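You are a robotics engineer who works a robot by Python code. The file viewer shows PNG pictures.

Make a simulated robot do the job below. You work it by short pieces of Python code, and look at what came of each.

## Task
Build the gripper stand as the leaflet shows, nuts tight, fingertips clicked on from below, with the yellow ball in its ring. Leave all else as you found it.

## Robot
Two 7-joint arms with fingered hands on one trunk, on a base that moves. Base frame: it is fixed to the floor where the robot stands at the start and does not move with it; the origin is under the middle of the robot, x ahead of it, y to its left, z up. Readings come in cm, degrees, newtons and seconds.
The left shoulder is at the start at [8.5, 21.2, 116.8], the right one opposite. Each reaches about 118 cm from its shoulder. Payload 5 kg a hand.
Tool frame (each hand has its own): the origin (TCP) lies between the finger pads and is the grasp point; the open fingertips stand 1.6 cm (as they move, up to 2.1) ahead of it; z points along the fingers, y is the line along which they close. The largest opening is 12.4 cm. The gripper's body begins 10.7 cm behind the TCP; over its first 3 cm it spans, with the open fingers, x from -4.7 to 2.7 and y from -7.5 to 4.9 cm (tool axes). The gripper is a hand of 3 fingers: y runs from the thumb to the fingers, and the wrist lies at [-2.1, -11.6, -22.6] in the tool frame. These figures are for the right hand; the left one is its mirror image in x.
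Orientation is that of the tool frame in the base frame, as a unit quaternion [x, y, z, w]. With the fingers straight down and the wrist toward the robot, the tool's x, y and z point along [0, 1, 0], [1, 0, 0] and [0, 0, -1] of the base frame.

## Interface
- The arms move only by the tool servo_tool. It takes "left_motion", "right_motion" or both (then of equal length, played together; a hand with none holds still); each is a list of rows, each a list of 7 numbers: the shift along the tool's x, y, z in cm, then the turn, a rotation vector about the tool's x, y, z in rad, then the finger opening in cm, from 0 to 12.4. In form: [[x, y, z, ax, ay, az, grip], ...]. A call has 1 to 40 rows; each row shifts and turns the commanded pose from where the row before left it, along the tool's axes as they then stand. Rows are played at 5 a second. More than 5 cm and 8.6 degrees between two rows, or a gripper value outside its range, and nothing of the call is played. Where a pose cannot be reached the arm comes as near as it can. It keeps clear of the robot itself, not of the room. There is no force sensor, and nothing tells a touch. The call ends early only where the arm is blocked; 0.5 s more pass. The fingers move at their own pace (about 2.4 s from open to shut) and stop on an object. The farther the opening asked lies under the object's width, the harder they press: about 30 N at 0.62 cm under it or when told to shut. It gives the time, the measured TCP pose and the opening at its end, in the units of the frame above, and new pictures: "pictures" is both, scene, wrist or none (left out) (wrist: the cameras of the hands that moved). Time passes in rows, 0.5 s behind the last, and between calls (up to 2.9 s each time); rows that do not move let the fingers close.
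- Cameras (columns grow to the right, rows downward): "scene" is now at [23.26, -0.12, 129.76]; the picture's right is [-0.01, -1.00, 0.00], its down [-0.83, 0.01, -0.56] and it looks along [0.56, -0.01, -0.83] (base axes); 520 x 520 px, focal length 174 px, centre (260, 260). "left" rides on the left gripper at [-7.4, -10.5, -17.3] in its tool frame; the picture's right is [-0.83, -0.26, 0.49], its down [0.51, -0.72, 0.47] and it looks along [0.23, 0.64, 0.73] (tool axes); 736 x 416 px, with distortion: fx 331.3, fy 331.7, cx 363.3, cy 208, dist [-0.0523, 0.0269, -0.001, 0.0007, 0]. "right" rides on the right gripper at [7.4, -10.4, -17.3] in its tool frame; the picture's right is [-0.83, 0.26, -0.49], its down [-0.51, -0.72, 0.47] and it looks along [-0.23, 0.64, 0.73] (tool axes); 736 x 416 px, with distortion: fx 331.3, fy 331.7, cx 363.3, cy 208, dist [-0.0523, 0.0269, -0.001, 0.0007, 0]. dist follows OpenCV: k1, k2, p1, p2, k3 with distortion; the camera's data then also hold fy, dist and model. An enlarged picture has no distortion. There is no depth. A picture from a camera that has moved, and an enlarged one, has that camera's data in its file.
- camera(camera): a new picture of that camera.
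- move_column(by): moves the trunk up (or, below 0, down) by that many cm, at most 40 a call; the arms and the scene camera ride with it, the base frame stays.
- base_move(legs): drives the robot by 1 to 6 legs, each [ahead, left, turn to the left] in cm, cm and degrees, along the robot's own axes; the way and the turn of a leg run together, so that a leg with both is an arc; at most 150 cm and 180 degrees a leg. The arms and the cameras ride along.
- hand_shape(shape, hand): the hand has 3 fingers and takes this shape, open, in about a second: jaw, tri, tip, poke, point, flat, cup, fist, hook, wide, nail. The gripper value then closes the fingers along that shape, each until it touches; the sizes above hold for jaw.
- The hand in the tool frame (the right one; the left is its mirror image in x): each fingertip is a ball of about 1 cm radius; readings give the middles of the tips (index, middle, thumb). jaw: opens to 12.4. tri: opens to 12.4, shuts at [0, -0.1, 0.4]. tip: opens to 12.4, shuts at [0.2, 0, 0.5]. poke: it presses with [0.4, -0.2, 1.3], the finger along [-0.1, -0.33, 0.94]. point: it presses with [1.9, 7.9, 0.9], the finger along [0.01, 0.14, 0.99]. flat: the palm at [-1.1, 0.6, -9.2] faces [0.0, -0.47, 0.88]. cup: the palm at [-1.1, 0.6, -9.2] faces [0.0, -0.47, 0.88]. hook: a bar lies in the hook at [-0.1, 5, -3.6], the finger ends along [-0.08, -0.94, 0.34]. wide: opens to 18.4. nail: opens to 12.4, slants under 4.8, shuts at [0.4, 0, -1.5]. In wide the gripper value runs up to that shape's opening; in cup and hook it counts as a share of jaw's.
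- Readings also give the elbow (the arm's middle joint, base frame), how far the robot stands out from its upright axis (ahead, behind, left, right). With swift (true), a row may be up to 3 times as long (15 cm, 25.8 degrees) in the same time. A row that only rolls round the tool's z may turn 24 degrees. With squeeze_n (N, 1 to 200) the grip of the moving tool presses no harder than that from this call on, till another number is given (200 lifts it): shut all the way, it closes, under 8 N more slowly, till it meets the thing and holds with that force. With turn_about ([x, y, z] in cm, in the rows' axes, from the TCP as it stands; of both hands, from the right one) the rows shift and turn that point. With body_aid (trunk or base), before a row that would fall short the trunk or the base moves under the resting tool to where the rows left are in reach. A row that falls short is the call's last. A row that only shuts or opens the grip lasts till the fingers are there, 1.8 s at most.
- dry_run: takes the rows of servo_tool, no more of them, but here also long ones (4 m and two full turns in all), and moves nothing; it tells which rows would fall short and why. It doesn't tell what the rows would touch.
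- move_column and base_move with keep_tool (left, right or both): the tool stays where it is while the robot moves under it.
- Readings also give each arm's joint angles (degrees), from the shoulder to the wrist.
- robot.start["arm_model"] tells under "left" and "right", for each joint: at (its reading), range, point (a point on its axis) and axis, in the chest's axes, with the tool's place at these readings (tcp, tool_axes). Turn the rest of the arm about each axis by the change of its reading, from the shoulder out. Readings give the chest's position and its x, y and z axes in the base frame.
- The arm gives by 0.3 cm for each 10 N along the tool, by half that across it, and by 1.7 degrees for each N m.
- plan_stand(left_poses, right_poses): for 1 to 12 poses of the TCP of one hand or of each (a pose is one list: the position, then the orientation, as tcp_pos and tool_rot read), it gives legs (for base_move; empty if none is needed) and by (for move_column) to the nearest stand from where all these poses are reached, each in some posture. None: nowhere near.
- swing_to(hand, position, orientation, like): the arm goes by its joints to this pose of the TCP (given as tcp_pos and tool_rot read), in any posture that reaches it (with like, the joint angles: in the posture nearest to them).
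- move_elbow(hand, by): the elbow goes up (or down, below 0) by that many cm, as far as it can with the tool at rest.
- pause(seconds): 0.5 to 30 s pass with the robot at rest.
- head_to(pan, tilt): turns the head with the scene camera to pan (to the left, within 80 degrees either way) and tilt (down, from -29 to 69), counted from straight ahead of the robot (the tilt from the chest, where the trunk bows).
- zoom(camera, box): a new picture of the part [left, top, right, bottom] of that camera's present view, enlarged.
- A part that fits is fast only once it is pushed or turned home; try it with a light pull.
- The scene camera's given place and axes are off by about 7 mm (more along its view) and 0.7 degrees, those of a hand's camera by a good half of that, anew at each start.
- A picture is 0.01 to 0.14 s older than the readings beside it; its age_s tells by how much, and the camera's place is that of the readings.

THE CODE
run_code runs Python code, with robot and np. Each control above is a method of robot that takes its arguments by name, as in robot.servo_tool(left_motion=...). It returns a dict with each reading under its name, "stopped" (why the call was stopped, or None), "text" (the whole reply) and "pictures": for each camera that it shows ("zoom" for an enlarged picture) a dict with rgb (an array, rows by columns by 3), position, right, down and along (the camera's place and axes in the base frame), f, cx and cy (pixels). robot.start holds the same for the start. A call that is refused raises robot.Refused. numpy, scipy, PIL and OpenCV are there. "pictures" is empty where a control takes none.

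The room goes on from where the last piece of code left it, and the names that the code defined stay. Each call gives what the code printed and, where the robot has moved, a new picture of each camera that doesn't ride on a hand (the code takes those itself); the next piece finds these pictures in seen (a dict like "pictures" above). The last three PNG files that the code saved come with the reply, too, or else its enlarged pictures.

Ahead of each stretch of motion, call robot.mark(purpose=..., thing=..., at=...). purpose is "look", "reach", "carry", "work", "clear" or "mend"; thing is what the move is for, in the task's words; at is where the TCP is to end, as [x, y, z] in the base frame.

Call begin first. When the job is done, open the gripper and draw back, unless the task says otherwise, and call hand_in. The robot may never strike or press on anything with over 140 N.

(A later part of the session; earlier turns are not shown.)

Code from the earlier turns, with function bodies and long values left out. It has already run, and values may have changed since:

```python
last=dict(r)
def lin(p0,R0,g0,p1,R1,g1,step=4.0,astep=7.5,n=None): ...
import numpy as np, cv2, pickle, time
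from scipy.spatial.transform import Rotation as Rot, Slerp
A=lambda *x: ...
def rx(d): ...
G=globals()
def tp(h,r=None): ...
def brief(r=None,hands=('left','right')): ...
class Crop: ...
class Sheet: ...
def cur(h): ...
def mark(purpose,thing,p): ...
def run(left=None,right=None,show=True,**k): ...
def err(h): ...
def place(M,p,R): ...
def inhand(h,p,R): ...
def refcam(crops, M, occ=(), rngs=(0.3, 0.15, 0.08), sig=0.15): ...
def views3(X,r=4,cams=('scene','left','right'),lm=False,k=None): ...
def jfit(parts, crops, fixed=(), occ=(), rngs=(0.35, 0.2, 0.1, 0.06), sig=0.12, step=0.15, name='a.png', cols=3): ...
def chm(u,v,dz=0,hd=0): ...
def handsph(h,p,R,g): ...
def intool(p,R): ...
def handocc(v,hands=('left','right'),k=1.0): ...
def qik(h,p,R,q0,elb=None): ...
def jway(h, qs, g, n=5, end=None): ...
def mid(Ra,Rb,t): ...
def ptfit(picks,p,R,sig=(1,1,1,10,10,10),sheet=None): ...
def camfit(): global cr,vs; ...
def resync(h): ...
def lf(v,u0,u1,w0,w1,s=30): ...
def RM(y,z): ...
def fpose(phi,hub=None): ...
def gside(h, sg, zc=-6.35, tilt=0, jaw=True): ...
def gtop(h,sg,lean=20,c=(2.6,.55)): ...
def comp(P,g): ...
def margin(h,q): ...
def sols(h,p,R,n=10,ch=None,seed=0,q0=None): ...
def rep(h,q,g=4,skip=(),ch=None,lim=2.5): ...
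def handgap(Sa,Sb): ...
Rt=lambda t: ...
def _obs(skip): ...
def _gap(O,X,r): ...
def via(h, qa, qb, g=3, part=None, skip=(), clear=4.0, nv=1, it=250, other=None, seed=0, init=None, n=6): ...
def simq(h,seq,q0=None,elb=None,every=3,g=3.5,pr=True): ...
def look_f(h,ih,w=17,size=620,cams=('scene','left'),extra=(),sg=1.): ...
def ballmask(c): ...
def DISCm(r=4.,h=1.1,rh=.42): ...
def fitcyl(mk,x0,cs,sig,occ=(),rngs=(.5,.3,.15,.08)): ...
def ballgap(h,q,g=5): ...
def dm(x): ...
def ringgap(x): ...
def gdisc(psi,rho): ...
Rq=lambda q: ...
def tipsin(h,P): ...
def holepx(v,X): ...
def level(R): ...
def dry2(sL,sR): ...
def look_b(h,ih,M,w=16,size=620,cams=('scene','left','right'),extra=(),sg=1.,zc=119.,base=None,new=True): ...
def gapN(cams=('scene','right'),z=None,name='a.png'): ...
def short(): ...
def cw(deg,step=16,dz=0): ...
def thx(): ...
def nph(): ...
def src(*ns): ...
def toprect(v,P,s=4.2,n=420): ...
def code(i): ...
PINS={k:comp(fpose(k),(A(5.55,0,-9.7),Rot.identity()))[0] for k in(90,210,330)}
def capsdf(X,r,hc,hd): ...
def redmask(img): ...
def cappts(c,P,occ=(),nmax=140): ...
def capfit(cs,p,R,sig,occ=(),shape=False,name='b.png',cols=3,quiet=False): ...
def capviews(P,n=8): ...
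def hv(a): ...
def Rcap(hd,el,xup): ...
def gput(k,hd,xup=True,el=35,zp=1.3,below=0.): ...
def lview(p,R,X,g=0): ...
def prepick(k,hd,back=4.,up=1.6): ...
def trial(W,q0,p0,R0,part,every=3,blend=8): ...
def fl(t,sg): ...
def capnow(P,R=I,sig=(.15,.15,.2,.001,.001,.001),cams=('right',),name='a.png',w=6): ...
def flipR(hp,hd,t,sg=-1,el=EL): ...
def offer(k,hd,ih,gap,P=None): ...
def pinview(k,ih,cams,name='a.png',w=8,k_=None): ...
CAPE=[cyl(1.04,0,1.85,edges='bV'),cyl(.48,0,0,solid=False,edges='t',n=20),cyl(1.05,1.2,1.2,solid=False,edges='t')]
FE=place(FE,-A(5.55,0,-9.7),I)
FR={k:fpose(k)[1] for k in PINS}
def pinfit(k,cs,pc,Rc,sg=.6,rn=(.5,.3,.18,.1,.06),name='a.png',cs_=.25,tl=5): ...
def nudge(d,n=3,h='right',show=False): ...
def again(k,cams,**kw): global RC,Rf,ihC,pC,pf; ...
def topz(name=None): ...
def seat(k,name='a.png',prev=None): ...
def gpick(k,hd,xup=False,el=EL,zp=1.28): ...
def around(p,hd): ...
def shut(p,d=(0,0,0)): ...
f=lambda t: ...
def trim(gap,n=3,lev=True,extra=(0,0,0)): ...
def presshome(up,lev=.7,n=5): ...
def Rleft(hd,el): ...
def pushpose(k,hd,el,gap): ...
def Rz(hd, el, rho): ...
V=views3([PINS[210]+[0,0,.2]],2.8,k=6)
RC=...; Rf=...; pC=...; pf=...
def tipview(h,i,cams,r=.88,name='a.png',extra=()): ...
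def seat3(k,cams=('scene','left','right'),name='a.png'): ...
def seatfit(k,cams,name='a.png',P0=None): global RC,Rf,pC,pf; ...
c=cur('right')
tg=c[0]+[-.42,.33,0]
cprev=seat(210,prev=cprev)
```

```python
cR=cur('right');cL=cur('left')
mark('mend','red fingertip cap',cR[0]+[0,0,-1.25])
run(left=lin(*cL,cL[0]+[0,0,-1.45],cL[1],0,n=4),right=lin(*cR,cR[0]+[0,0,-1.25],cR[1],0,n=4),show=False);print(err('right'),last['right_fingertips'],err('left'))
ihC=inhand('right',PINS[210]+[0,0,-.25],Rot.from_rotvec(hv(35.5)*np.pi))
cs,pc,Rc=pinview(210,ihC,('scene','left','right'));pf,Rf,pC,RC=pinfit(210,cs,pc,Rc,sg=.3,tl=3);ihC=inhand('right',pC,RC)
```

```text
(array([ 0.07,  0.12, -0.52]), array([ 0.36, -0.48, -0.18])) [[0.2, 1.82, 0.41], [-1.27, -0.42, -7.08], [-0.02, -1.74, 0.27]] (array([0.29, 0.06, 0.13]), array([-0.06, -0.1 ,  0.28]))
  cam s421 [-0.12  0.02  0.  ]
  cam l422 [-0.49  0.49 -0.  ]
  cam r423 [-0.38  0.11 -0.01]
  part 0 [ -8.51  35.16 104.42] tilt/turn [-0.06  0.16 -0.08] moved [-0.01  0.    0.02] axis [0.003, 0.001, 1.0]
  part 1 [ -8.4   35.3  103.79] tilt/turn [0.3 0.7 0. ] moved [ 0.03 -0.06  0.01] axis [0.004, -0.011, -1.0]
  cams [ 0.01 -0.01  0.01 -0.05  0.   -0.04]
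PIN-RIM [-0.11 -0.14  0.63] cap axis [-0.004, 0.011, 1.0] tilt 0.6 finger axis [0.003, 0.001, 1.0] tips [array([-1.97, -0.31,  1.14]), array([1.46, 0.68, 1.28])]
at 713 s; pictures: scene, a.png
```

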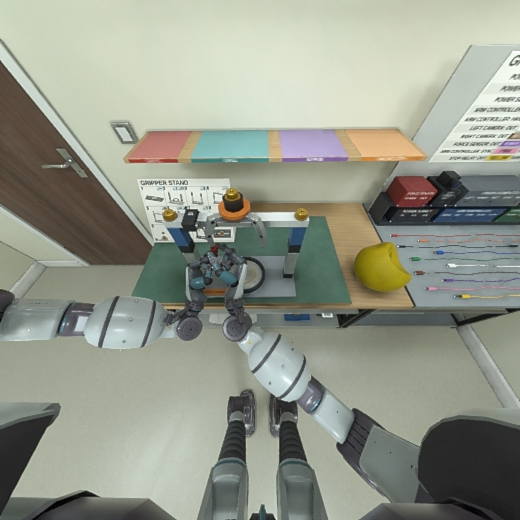

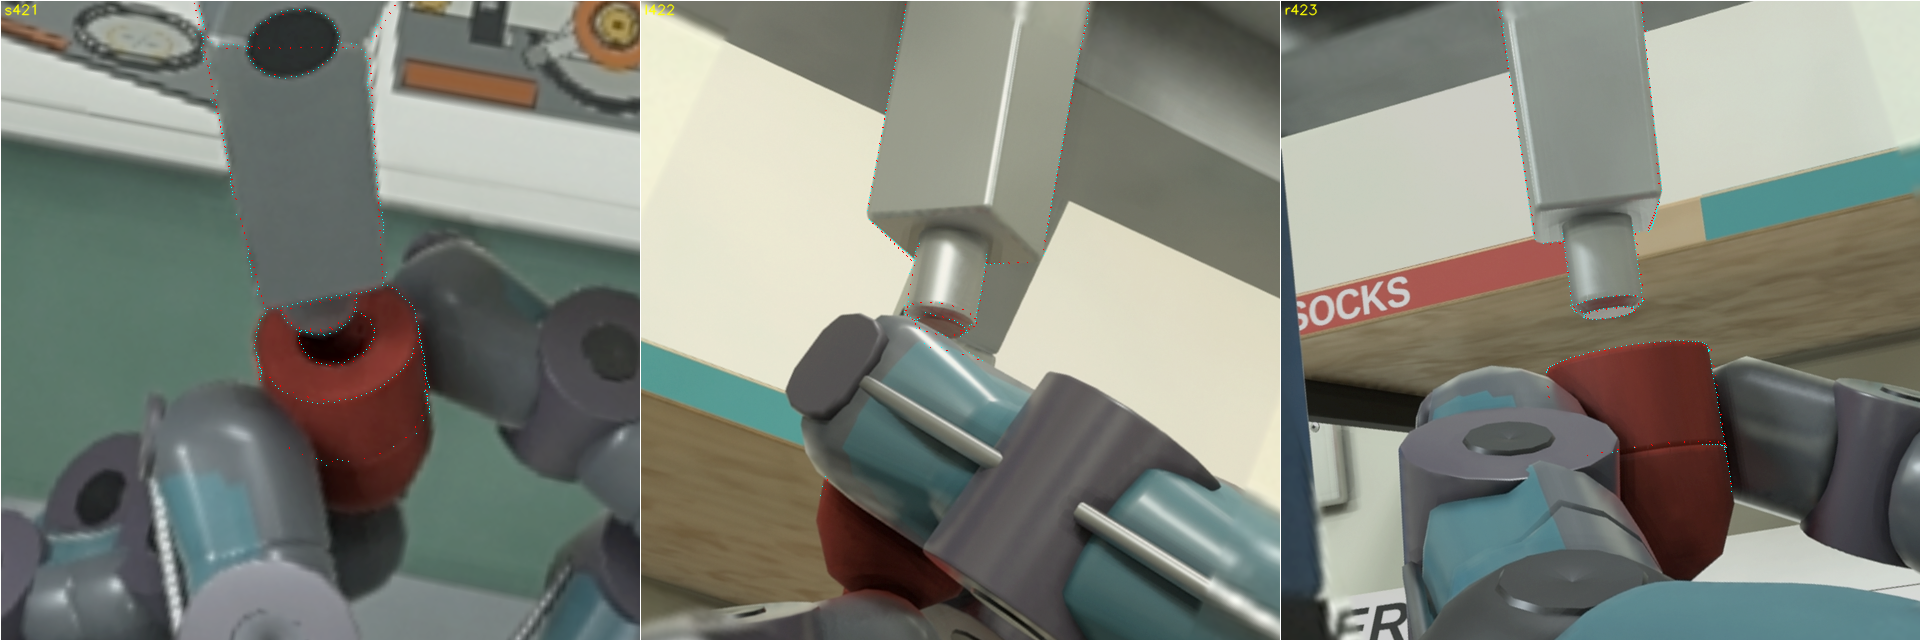

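```python
mark('mend','red fingertip cap',cur('right')[0]+[0,0,2.2])
trim(.22,lev=False,n=2);again(210,('scene','left','right'))
```

```text
err [ 0.03  0.   -0.45] [ 0.36 -0.48 -0.18] [[0.2, 1.82, 0.41], [-0.1, -1.67, 0.28]] 
  cam s424 [-0.06  0.01 -0.  ]
  cam l425 [-0.54  0.35 -0.  ]
  cam r426 [-0.47 -0.03 -0.  ]
  part 0 [ -8.52  35.19 104.41] tilt/turn [-0.09  0.14  0.16] moved [-0.01  0.03  0.01] axis [0.003, 0.002, 1.0]
  part 1 [ -8.54  35.17 104.13] tilt/turn [1.97 0.88 0.  ] moved [ 0.05 -0.12  0.01] axis [0.023, 0.002, -1.0]
  cams [-0.02  0.01  0.06  0.02  0.02 -0.01]
PIN-RIM [0.02 0.02 0.28] cap axis [-0.023, -0.002, 1.0] tilt 1.3 finger axis [0.003, 0.002, 1.0] tips [array([-1.83, -0.32,  1.04]), array([1.52, 0.7 , 1.17])]
at 713 s; pictures: scene, a.png
```

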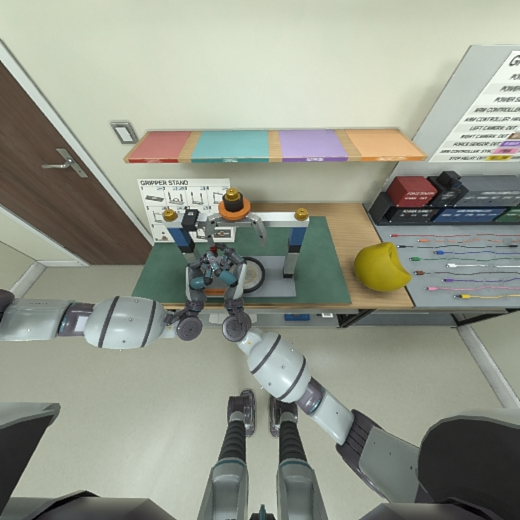

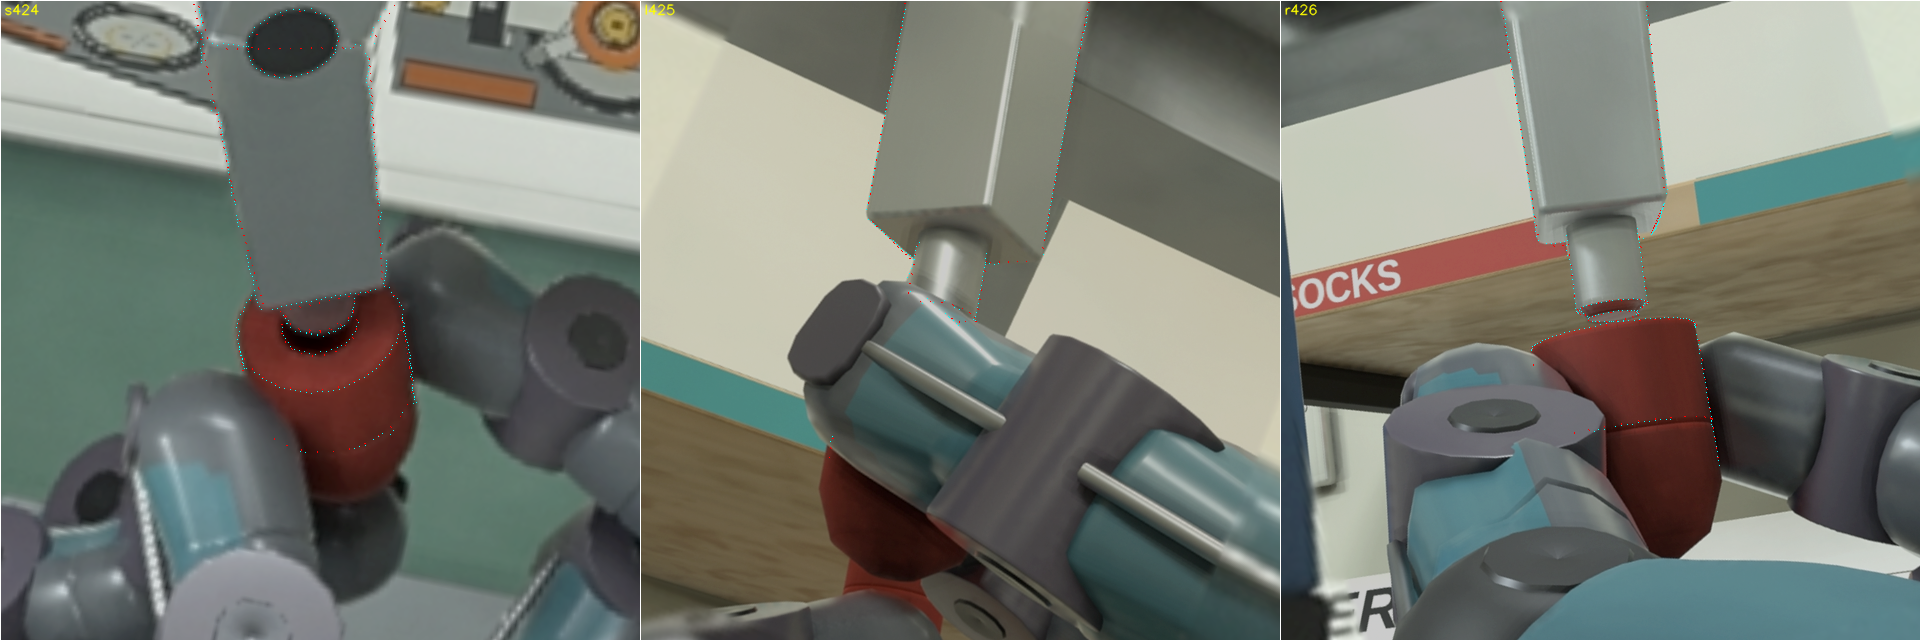

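```python
cR=cur('right');cL=cur('left')
mark('work','red fingertip cap',cR[0]+[0,0,1.9])
run(left=lin(*cL,cL[0]+[0.05,0.08,1.6],cL[1],0,n=5),right=lin(*cR,cR[0]+[0.02,0.03,1.5],cR[1],0,n=5),show=False);print(err('right'),last['right_fingertips'],err('left'),last['left_fingertips'])
cs=seat3(210);vs2=topz()
```

```text
(array([ 0.21,  0.  , -0.74]), array([ 0.16, -0.49, -0.27])) [[0.26, 2.01, 0.48], [-1.29, -0.27, -7.05], [-0.25, -1.58, 0.28]] (array([ 0.31,  0.05, -0.11]), array([-0.06, -0.1 ,  0.28])) [[-0.39, 0.21, 0.37], [1.39, -0.45, -5.69], [-0.77, -0.45, -5.06]]
  part 0 [ -0.5   40.11 112.96] tilt/turn [-0.61  0.12  0.  ] moved [-0.    0.31  0.06] axis [0.002, 0.011, 1.0]
  cams [0. 0.]
at 716 s; pictures: scene, a.png, b.png
```

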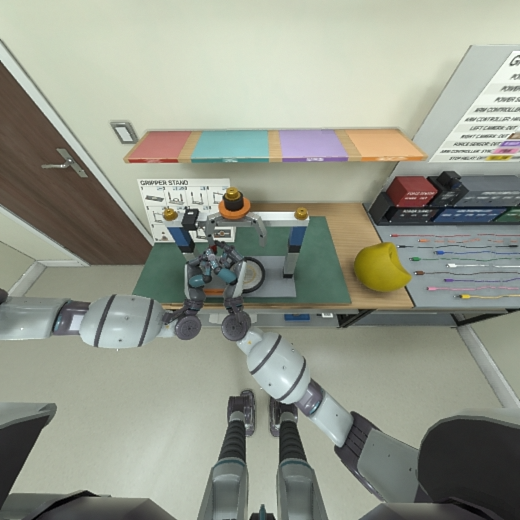

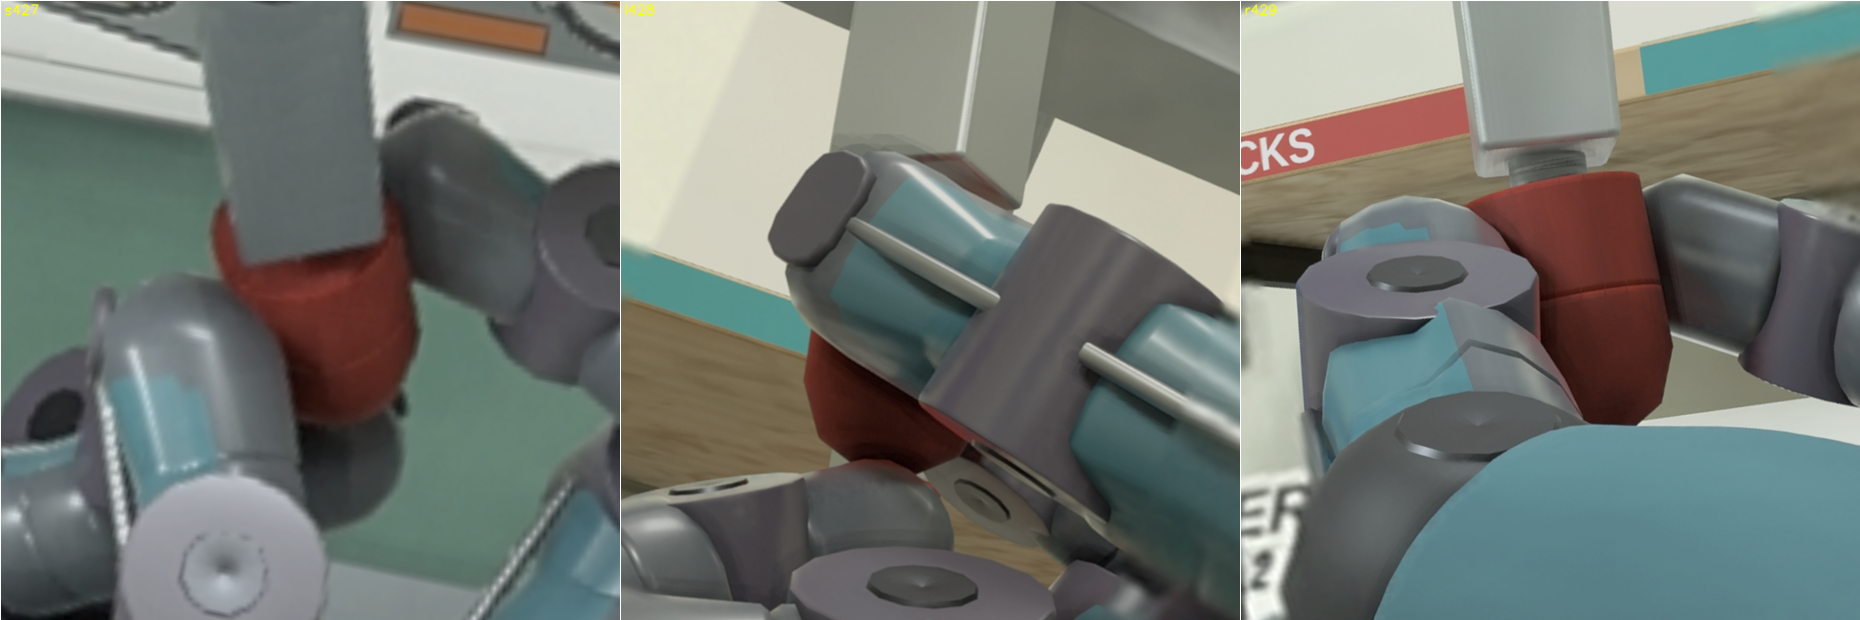

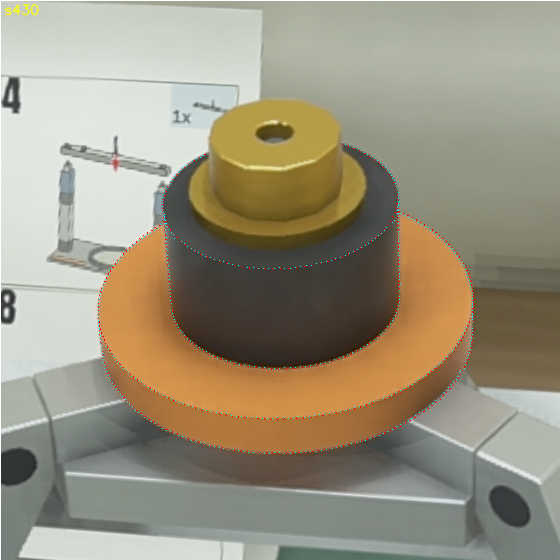

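```python
def both(dL,dR,n=3):
    cR=cur('right');cL=cur('left')
    run(left=lin(*cL,cL[0]+A(dL),cL[1],cL[2],n=n),right=lin(*cR,cR[0]+A(dR),cR[1],cR[2],n=n),show=False);print('  R',*err('right'),last['right_fingertips'][::2],'L',*err('left'),last['left_fingertips'][0],last['stopped'] or '')
cprev=Crop(V[2],PINS[210]+[0,0,1.1],5,(700,700),gamma=.8)
both((0,.15,1.15),(0,.2,.7),4);cprev=seat(210,prev=cprev);vs2=topz()
```

```text
R [ 0.19  0.13 -0.79] [ 0.21 -0.48 -0.14] [[0.15, 1.81, 0.36], [-0.08, -1.72, 0.34]] L [ 0.08  0.06 -0.47] [-0.23 -0.02  0.33] [-0.44, 0.18, 0.43] 
  part 0 [ -0.5   40.53 112.99] tilt/turn [-0.93  0.06  0.  ] moved [-0.    0.73  0.09] axis [0.001, 0.016, 1.0]
  cams [0. 0.]
at 717 s; pictures: scene, a.png, b.png
```

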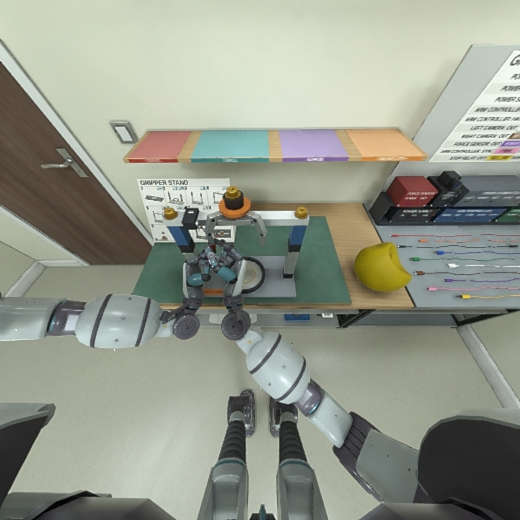

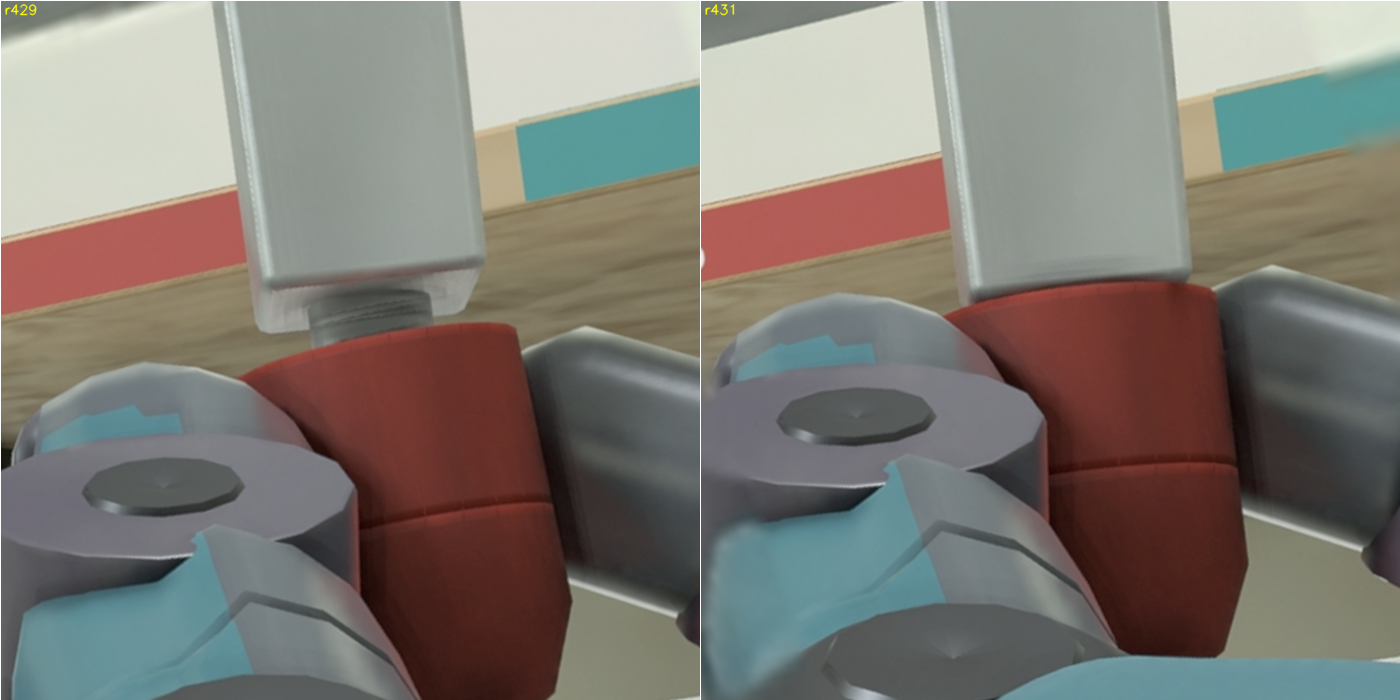

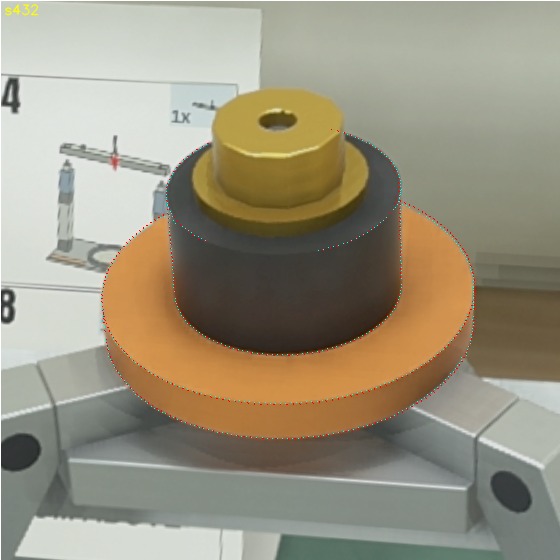

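```python
both((0,.05,.35),(0,.05,.3),2);cprev=seat(210,prev=cprev);vs2=topz()
```

```text
R [-0.17  0.1  -1.01] [ 0.21 -0.48 -0.14] [[0.15, 1.81, 0.36], [-0.08, -1.72, 0.34]] L [-0.08  0.07 -0.61] [-0.28 -0.05  0.23] [-0.44, 0.18, 0.43] 
  part 0 [ -0.5   40.58 112.39] tilt/turn [-0.08  0.96 -0.  ] moved [ 0.    0.78 -0.51] axis [0.017, 0.001, 1.0]
  cams [-0. -0.]
at 718 s; pictures: scene, a.png, b.png
```

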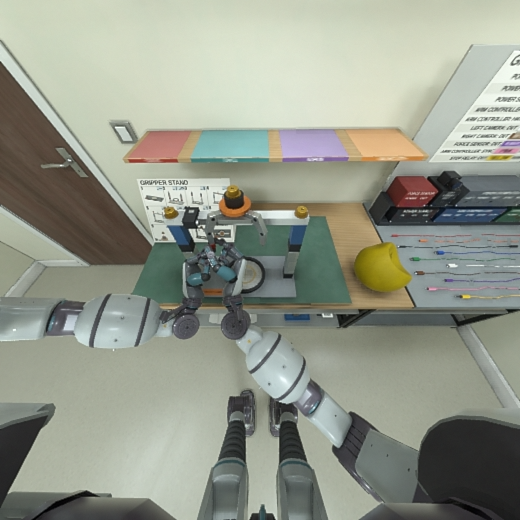

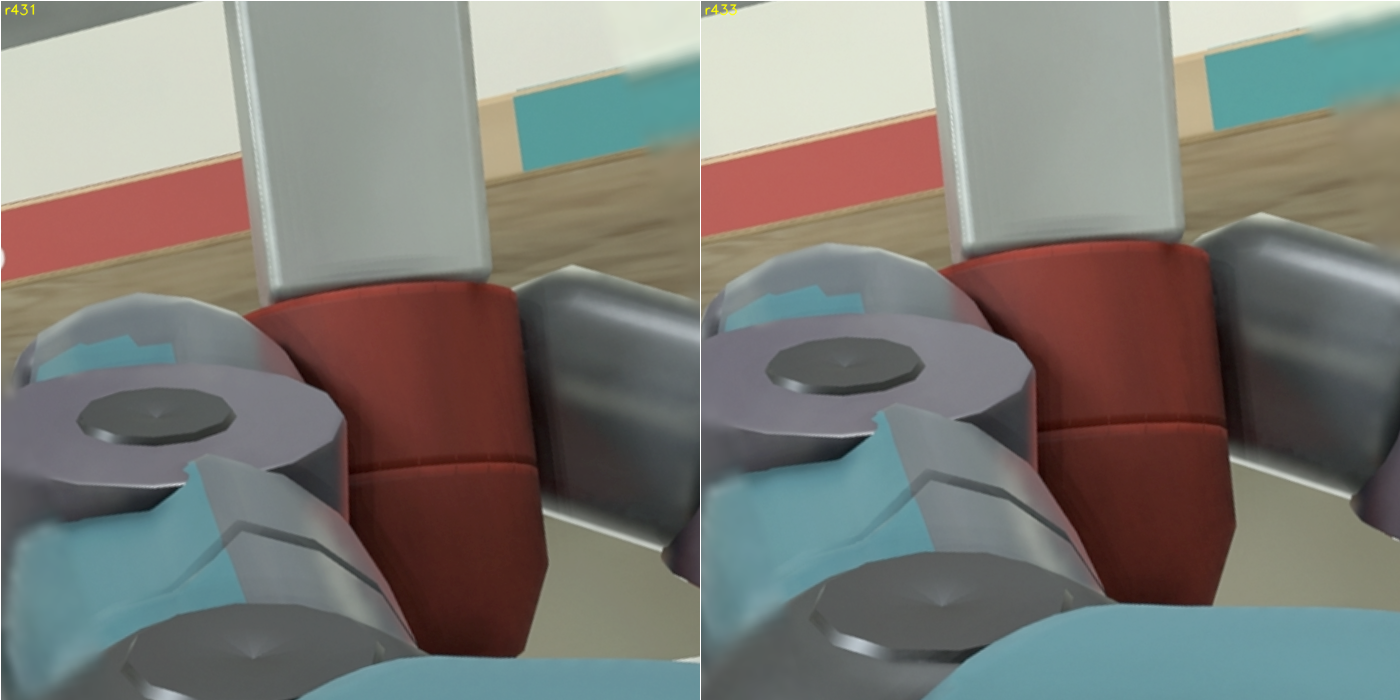

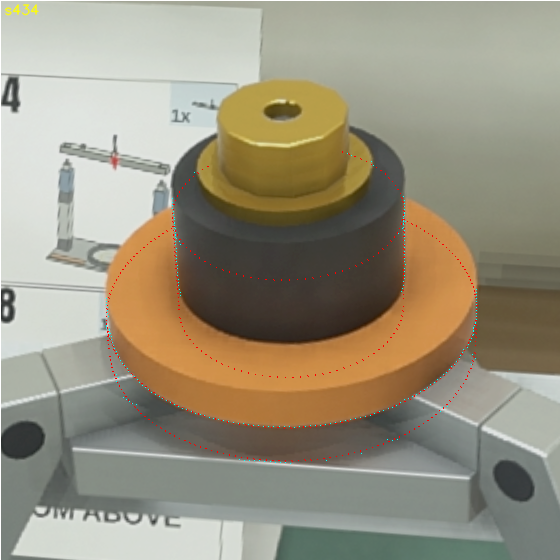

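```python
both((0,-.25,-2.1),(0,-.28,-.85),4);cprev=seat(210,prev=cprev,name='c.png');vs2=topz()
nudge((0,0,-.35),2);cprev=seat(210,prev=cprev)
```

```text
R [ 0.16 -0.2  -0.43] [ 0.26 -0.49 -0.22] [[0.15, 1.81, 0.36], [-0.02, -1.73, 0.29]] L [ 0.06 -0.03  0.03] [-0.01 -0.18  0.28] [-0.49, -0.01, 0.42] 
  part 0 [ -0.5   39.87 112.91] tilt/turn [0.06 0.14 0.  ] moved [0.   0.07 0.01] axis [0.002, -0.001, 1.0]
  cams [-0. -0.]
  err [ 0.11 -0.   -0.45] [ 0.52 -0.38 -0.25] w 1.93 [[0.21, 1.75, 0.38], [0.2, -1.71, 0.33]]
at 721 s; pictures: scene, c.png, b.png, a.png
```

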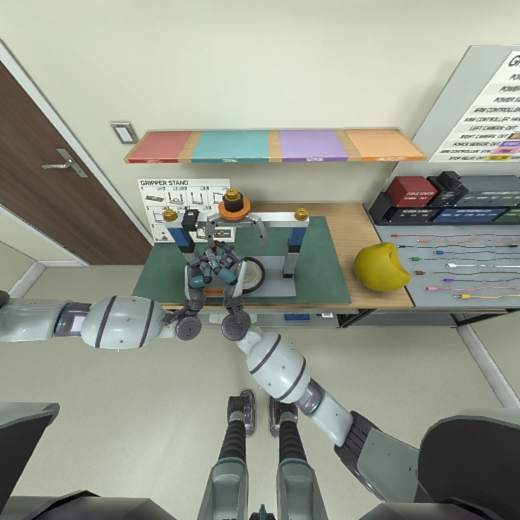

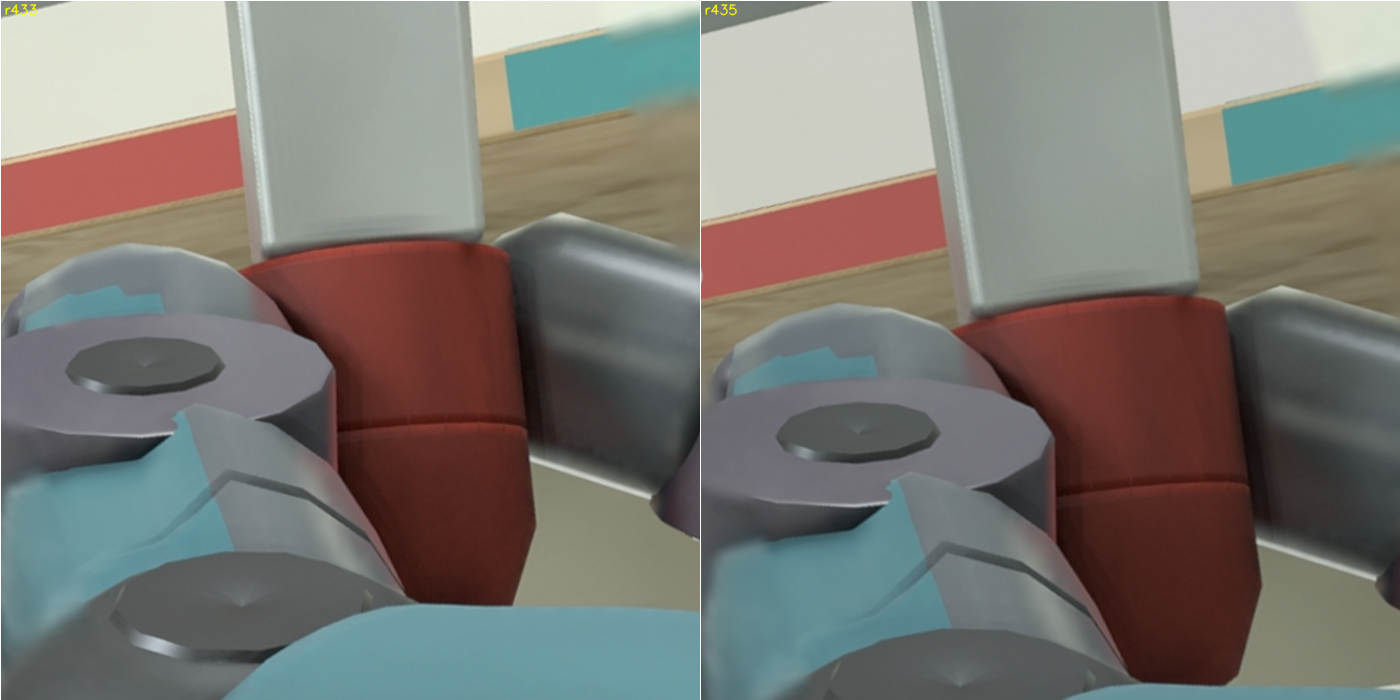

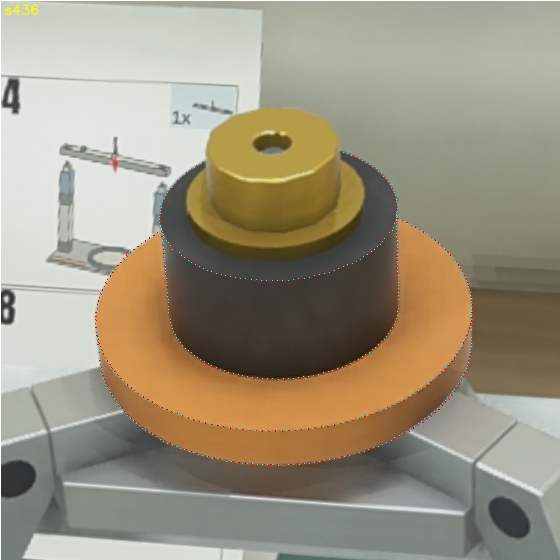

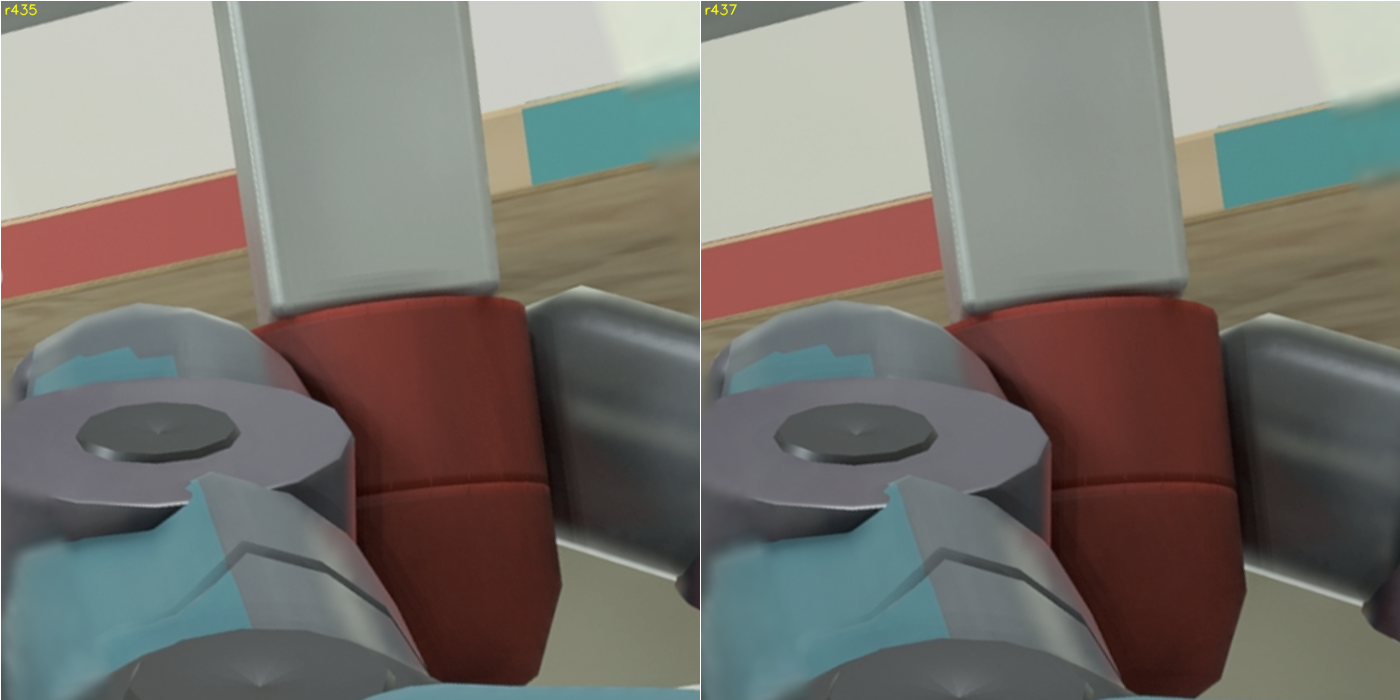

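```python
nudge((0,0,-.33),2);cprev=seat(210,prev=cprev)
```

```text
err [ 0.12 -0.07 -0.25] [ 0.51 -0.28 -0.29] w 1.93 [[0.21, 1.75, 0.38], [0.3, -1.72, 0.36]]
at 721 s; pictures: scene, a.png
```

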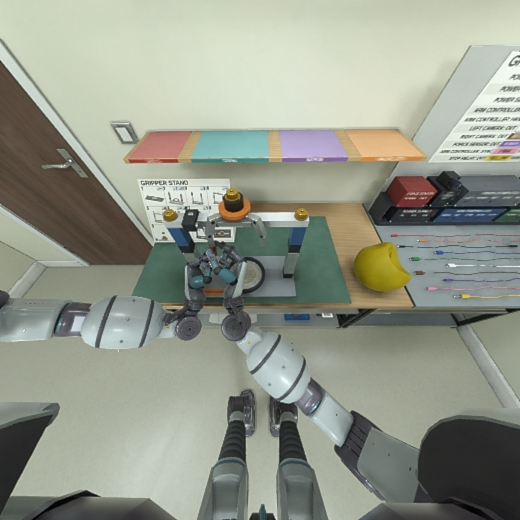

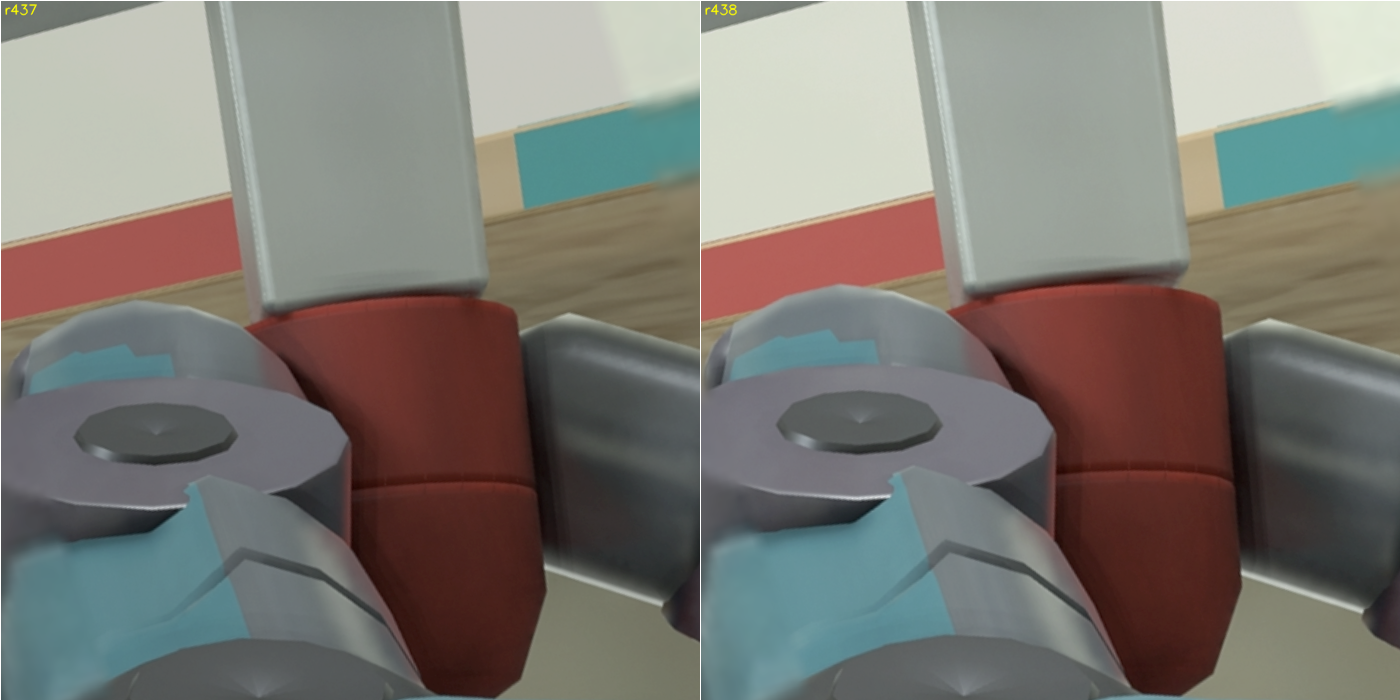

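```python
nudge((0,0,.55),2);cprev=seat(210,prev=cprev)
```

```text
err [ 0.24  0.02 -0.65] [ 0.21 -0.48 -0.14] w 1.97 [[0.24, 1.78, 0.42], [0.08, -1.7, 0.29]]
at 722 s; pictures: scene, a.png
```

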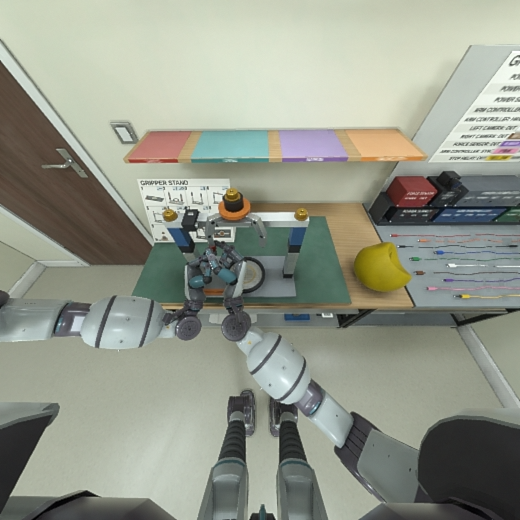

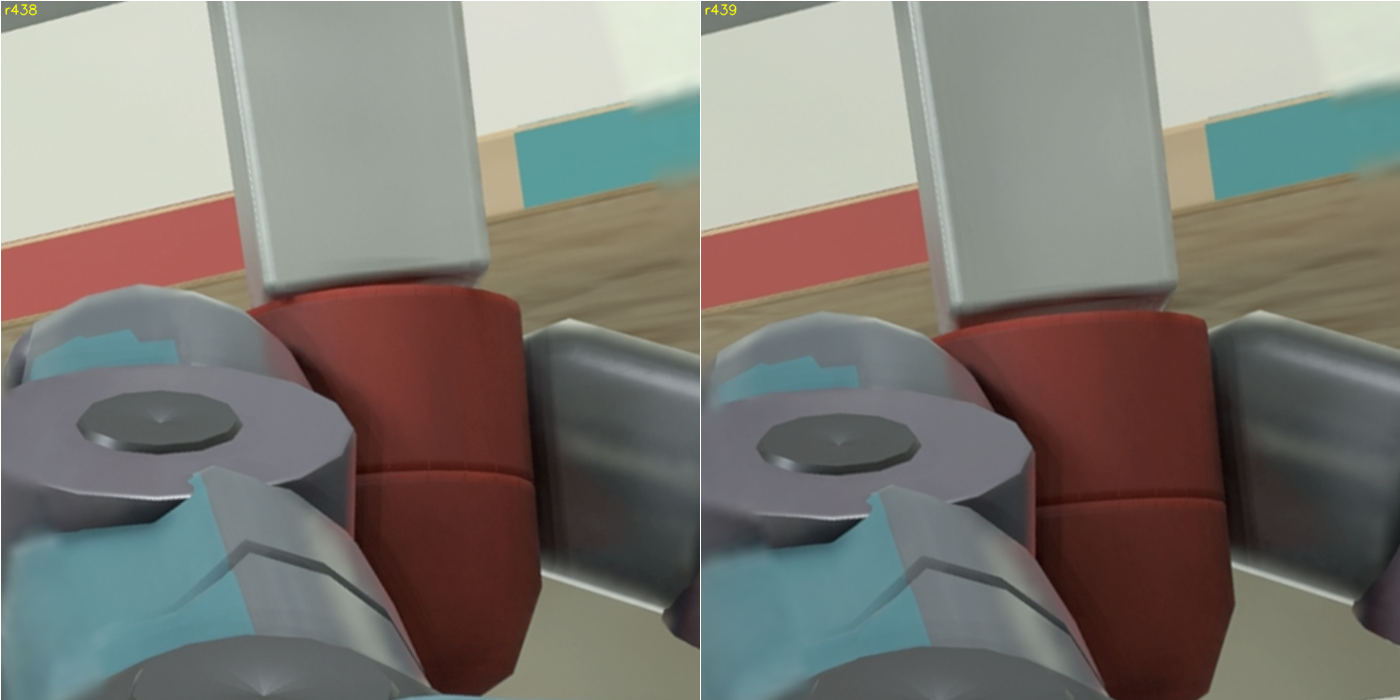

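```python
mark('mend','red fingertip cap',cur('right')[0]+[0,0,-1.45])
both((0,0,-1.2),(-.08,-.08,-1.45),4)
ihC=inhand('right',PINS[210]+[0,0,-.3],Rot.from_rotvec(hv(35.5)*np.pi))
cs,pc,Rc=pinview(210,ihC,('scene','left','right'));pf,Rf,pC,RC=pinfit(210,cs,pc,Rc,sg=.3,tl=3);ihC=inhand('right',pC,RC)
Vb=views3([PINS[90]+[0,0,1]],2.5,cams=('left','right'),k=6);Sheet([Crop(v,PINS[90]+[0,0,1],5,(700,700),gamma=.8) for v in Vb],2,'b.png')
```

```text
R [ 0.14  0.01 -0.49] [ 0.36 -0.38 -0.21] [[0.37, 1.85, 0.44], [0.01, -1.82, 0.43]] L [ 0.13 -0.04 -0.12] [-0.01 -0.18  0.28] [-0.46, 0.28, 0.4] 
  cam s440 [-0.03 -0.04  0.  ]
  cam l441 [-0.15  0.2  -0.  ]
  cam r442 [-0.6   0.27 -0.  ]
  part 0 [ -8.5   35.15 104.4 ] tilt/turn [-0.19  0.11  0.9 ] moved [ 0.   -0.01 -0.  ] axis [0.002, 0.003, 1.0]
  part 1 [ -8.7   35.15 104.25] tilt/turn [2.05 0.84 0.  ] moved [ 0.03 -0.08  0.02] axis [0.013, 0.013, -1.0]
  cams [ 0.    0.01 -0.01  0.03 -0.    0.01]
PIN-RIM [0.2  0.   0.14] cap axis [-0.013, -0.013, 1.0] tilt 1.1 finger axis [0.002, 0.003, 1.0] tips [array([-1.86, -0.64,  0.99]), array([1.63, 0.57, 1.08])]
at 724 s; pictures: scene, a.png, b.png
```

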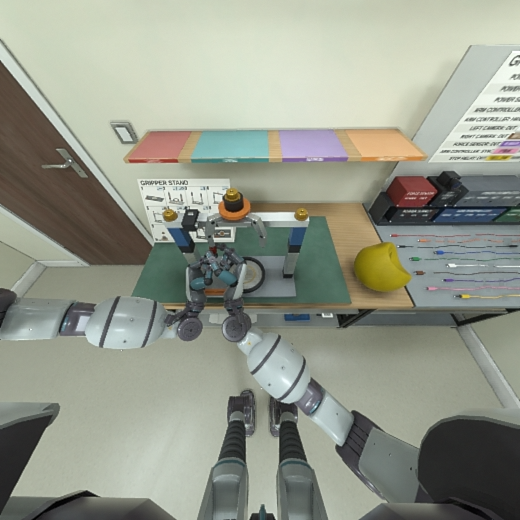

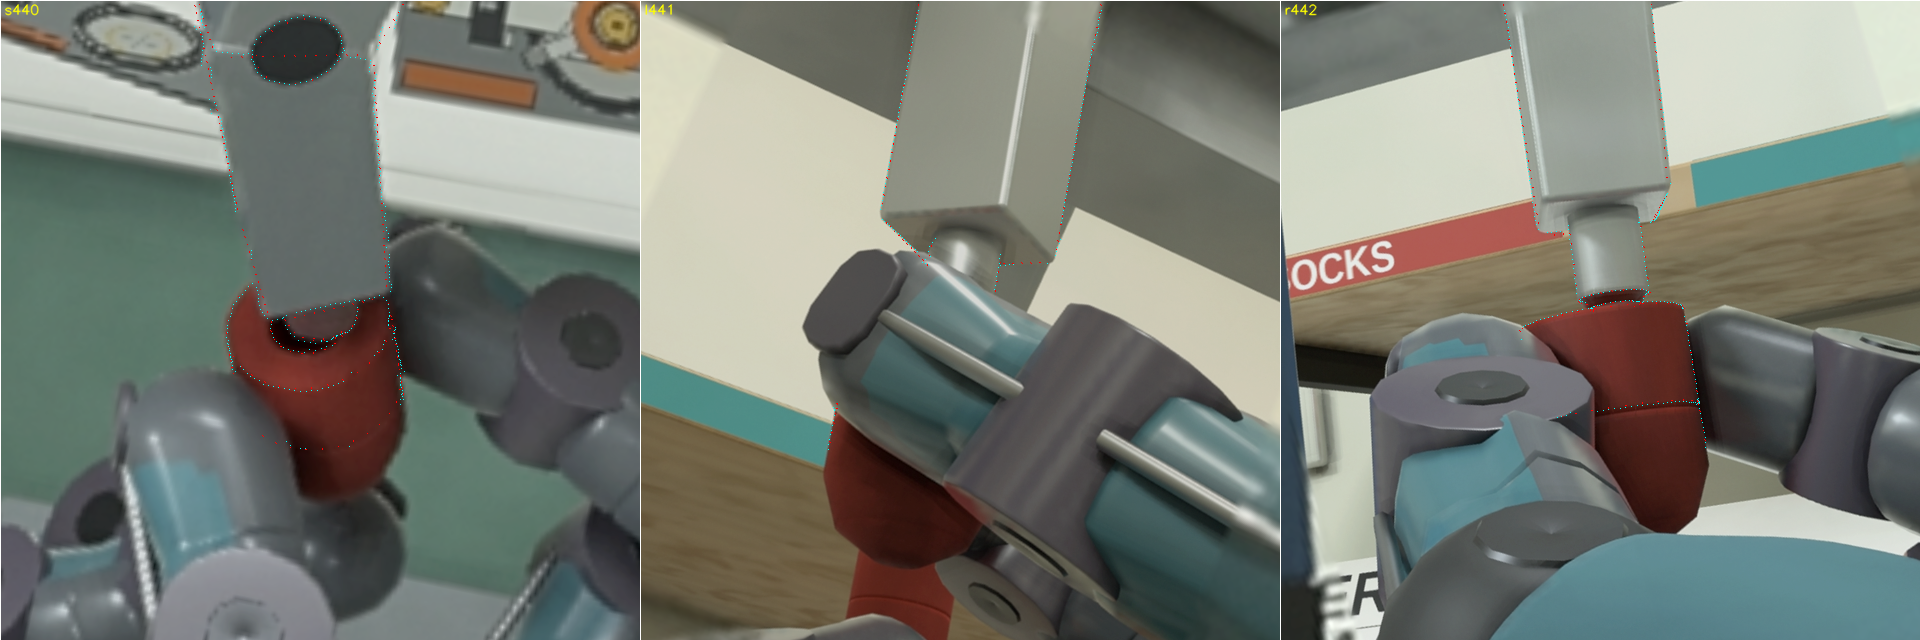

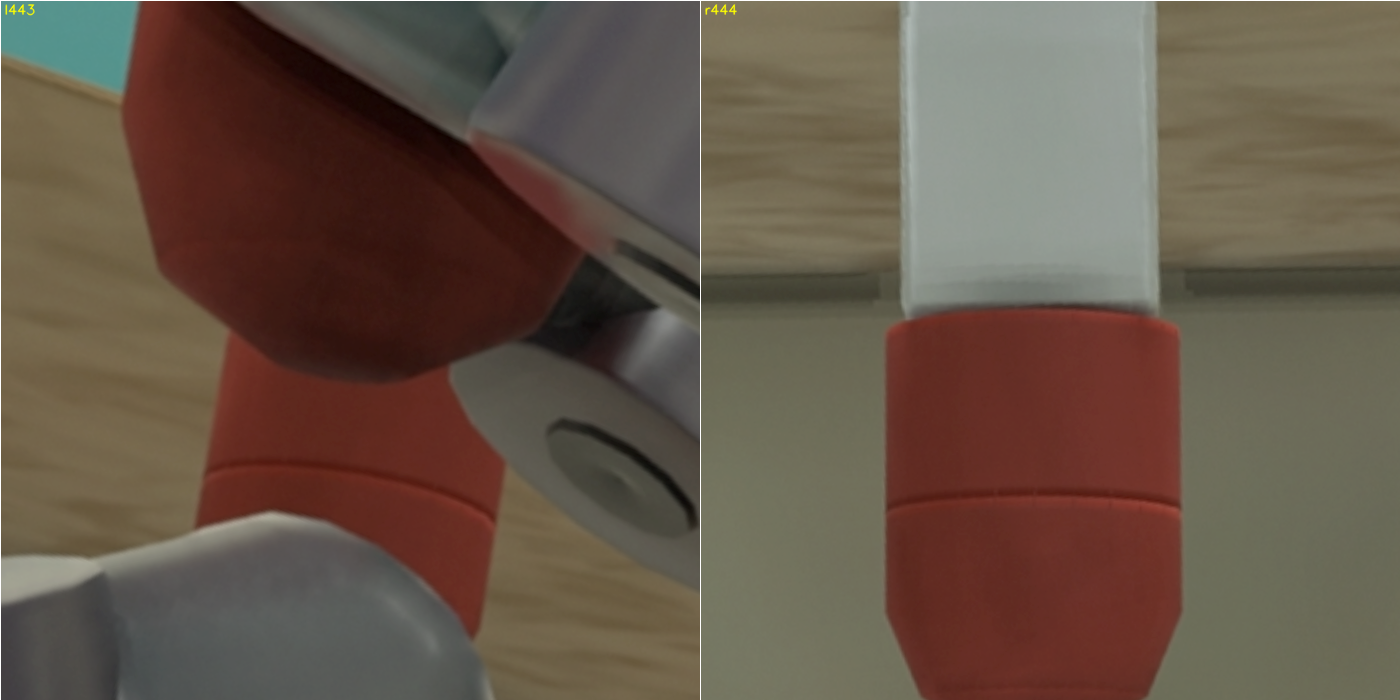

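```python
c=cur('right')
run(right=[(c[0]+[.1,0,-.3],c[1],0),(c[0]+[.19,0,-.42],c[1],0),(c[0]+[.19,0,-.3],c[1],0),(c[0]+[.19,0,-.08],c[1],0)],show=False);print(err('right'))
again(210,('scene','left','right'))
tl=tp('left')[0]+tp('left')[1].apply(last['left_fingertips'][0]);print('left tip',tl,'dome apex',pC+RC.apply([0,0,2.92]))
```

```text
(array([ 0.01, -0.  , -0.65]), array([ 0.36, -0.38, -0.21]))
  cam s445 [-0.03 -0.03 -0.  ]
  cam l446 [-0.16  0.21 -0.  ]
  cam r447 [-0.36  0.2  -0.01]
  part 0 [ -8.51  35.16 104.4 ] tilt/turn [-0.23  0.15  0.55] moved [-0.01 -0.    0.  ] axis [0.003, 0.004, 1.0]
  part 1 [ -8.54  35.14 104.07] tilt/turn [2.01 1.29 0.  ] moved [ 0.04 -0.08  0.02] axis [0.011, 0.01, -1.0]
  cams [ 0.01 -0.    0.01  0.01  0.01 -0.  ]
PIN-RIM [0.03 0.01 0.33] cap axis [-0.011, -0.01, 1.0] tilt 0.8 finger axis [0.003, 0.004, 1.0] tips [array([-1.82, -0.53,  1.04]), array([1.66, 0.67, 1.14])]
left tip [-8.79 35.36 99.53] dome apex [ -8.5   35.17 101.15]
at 725 s; pictures: scene, a.png
```

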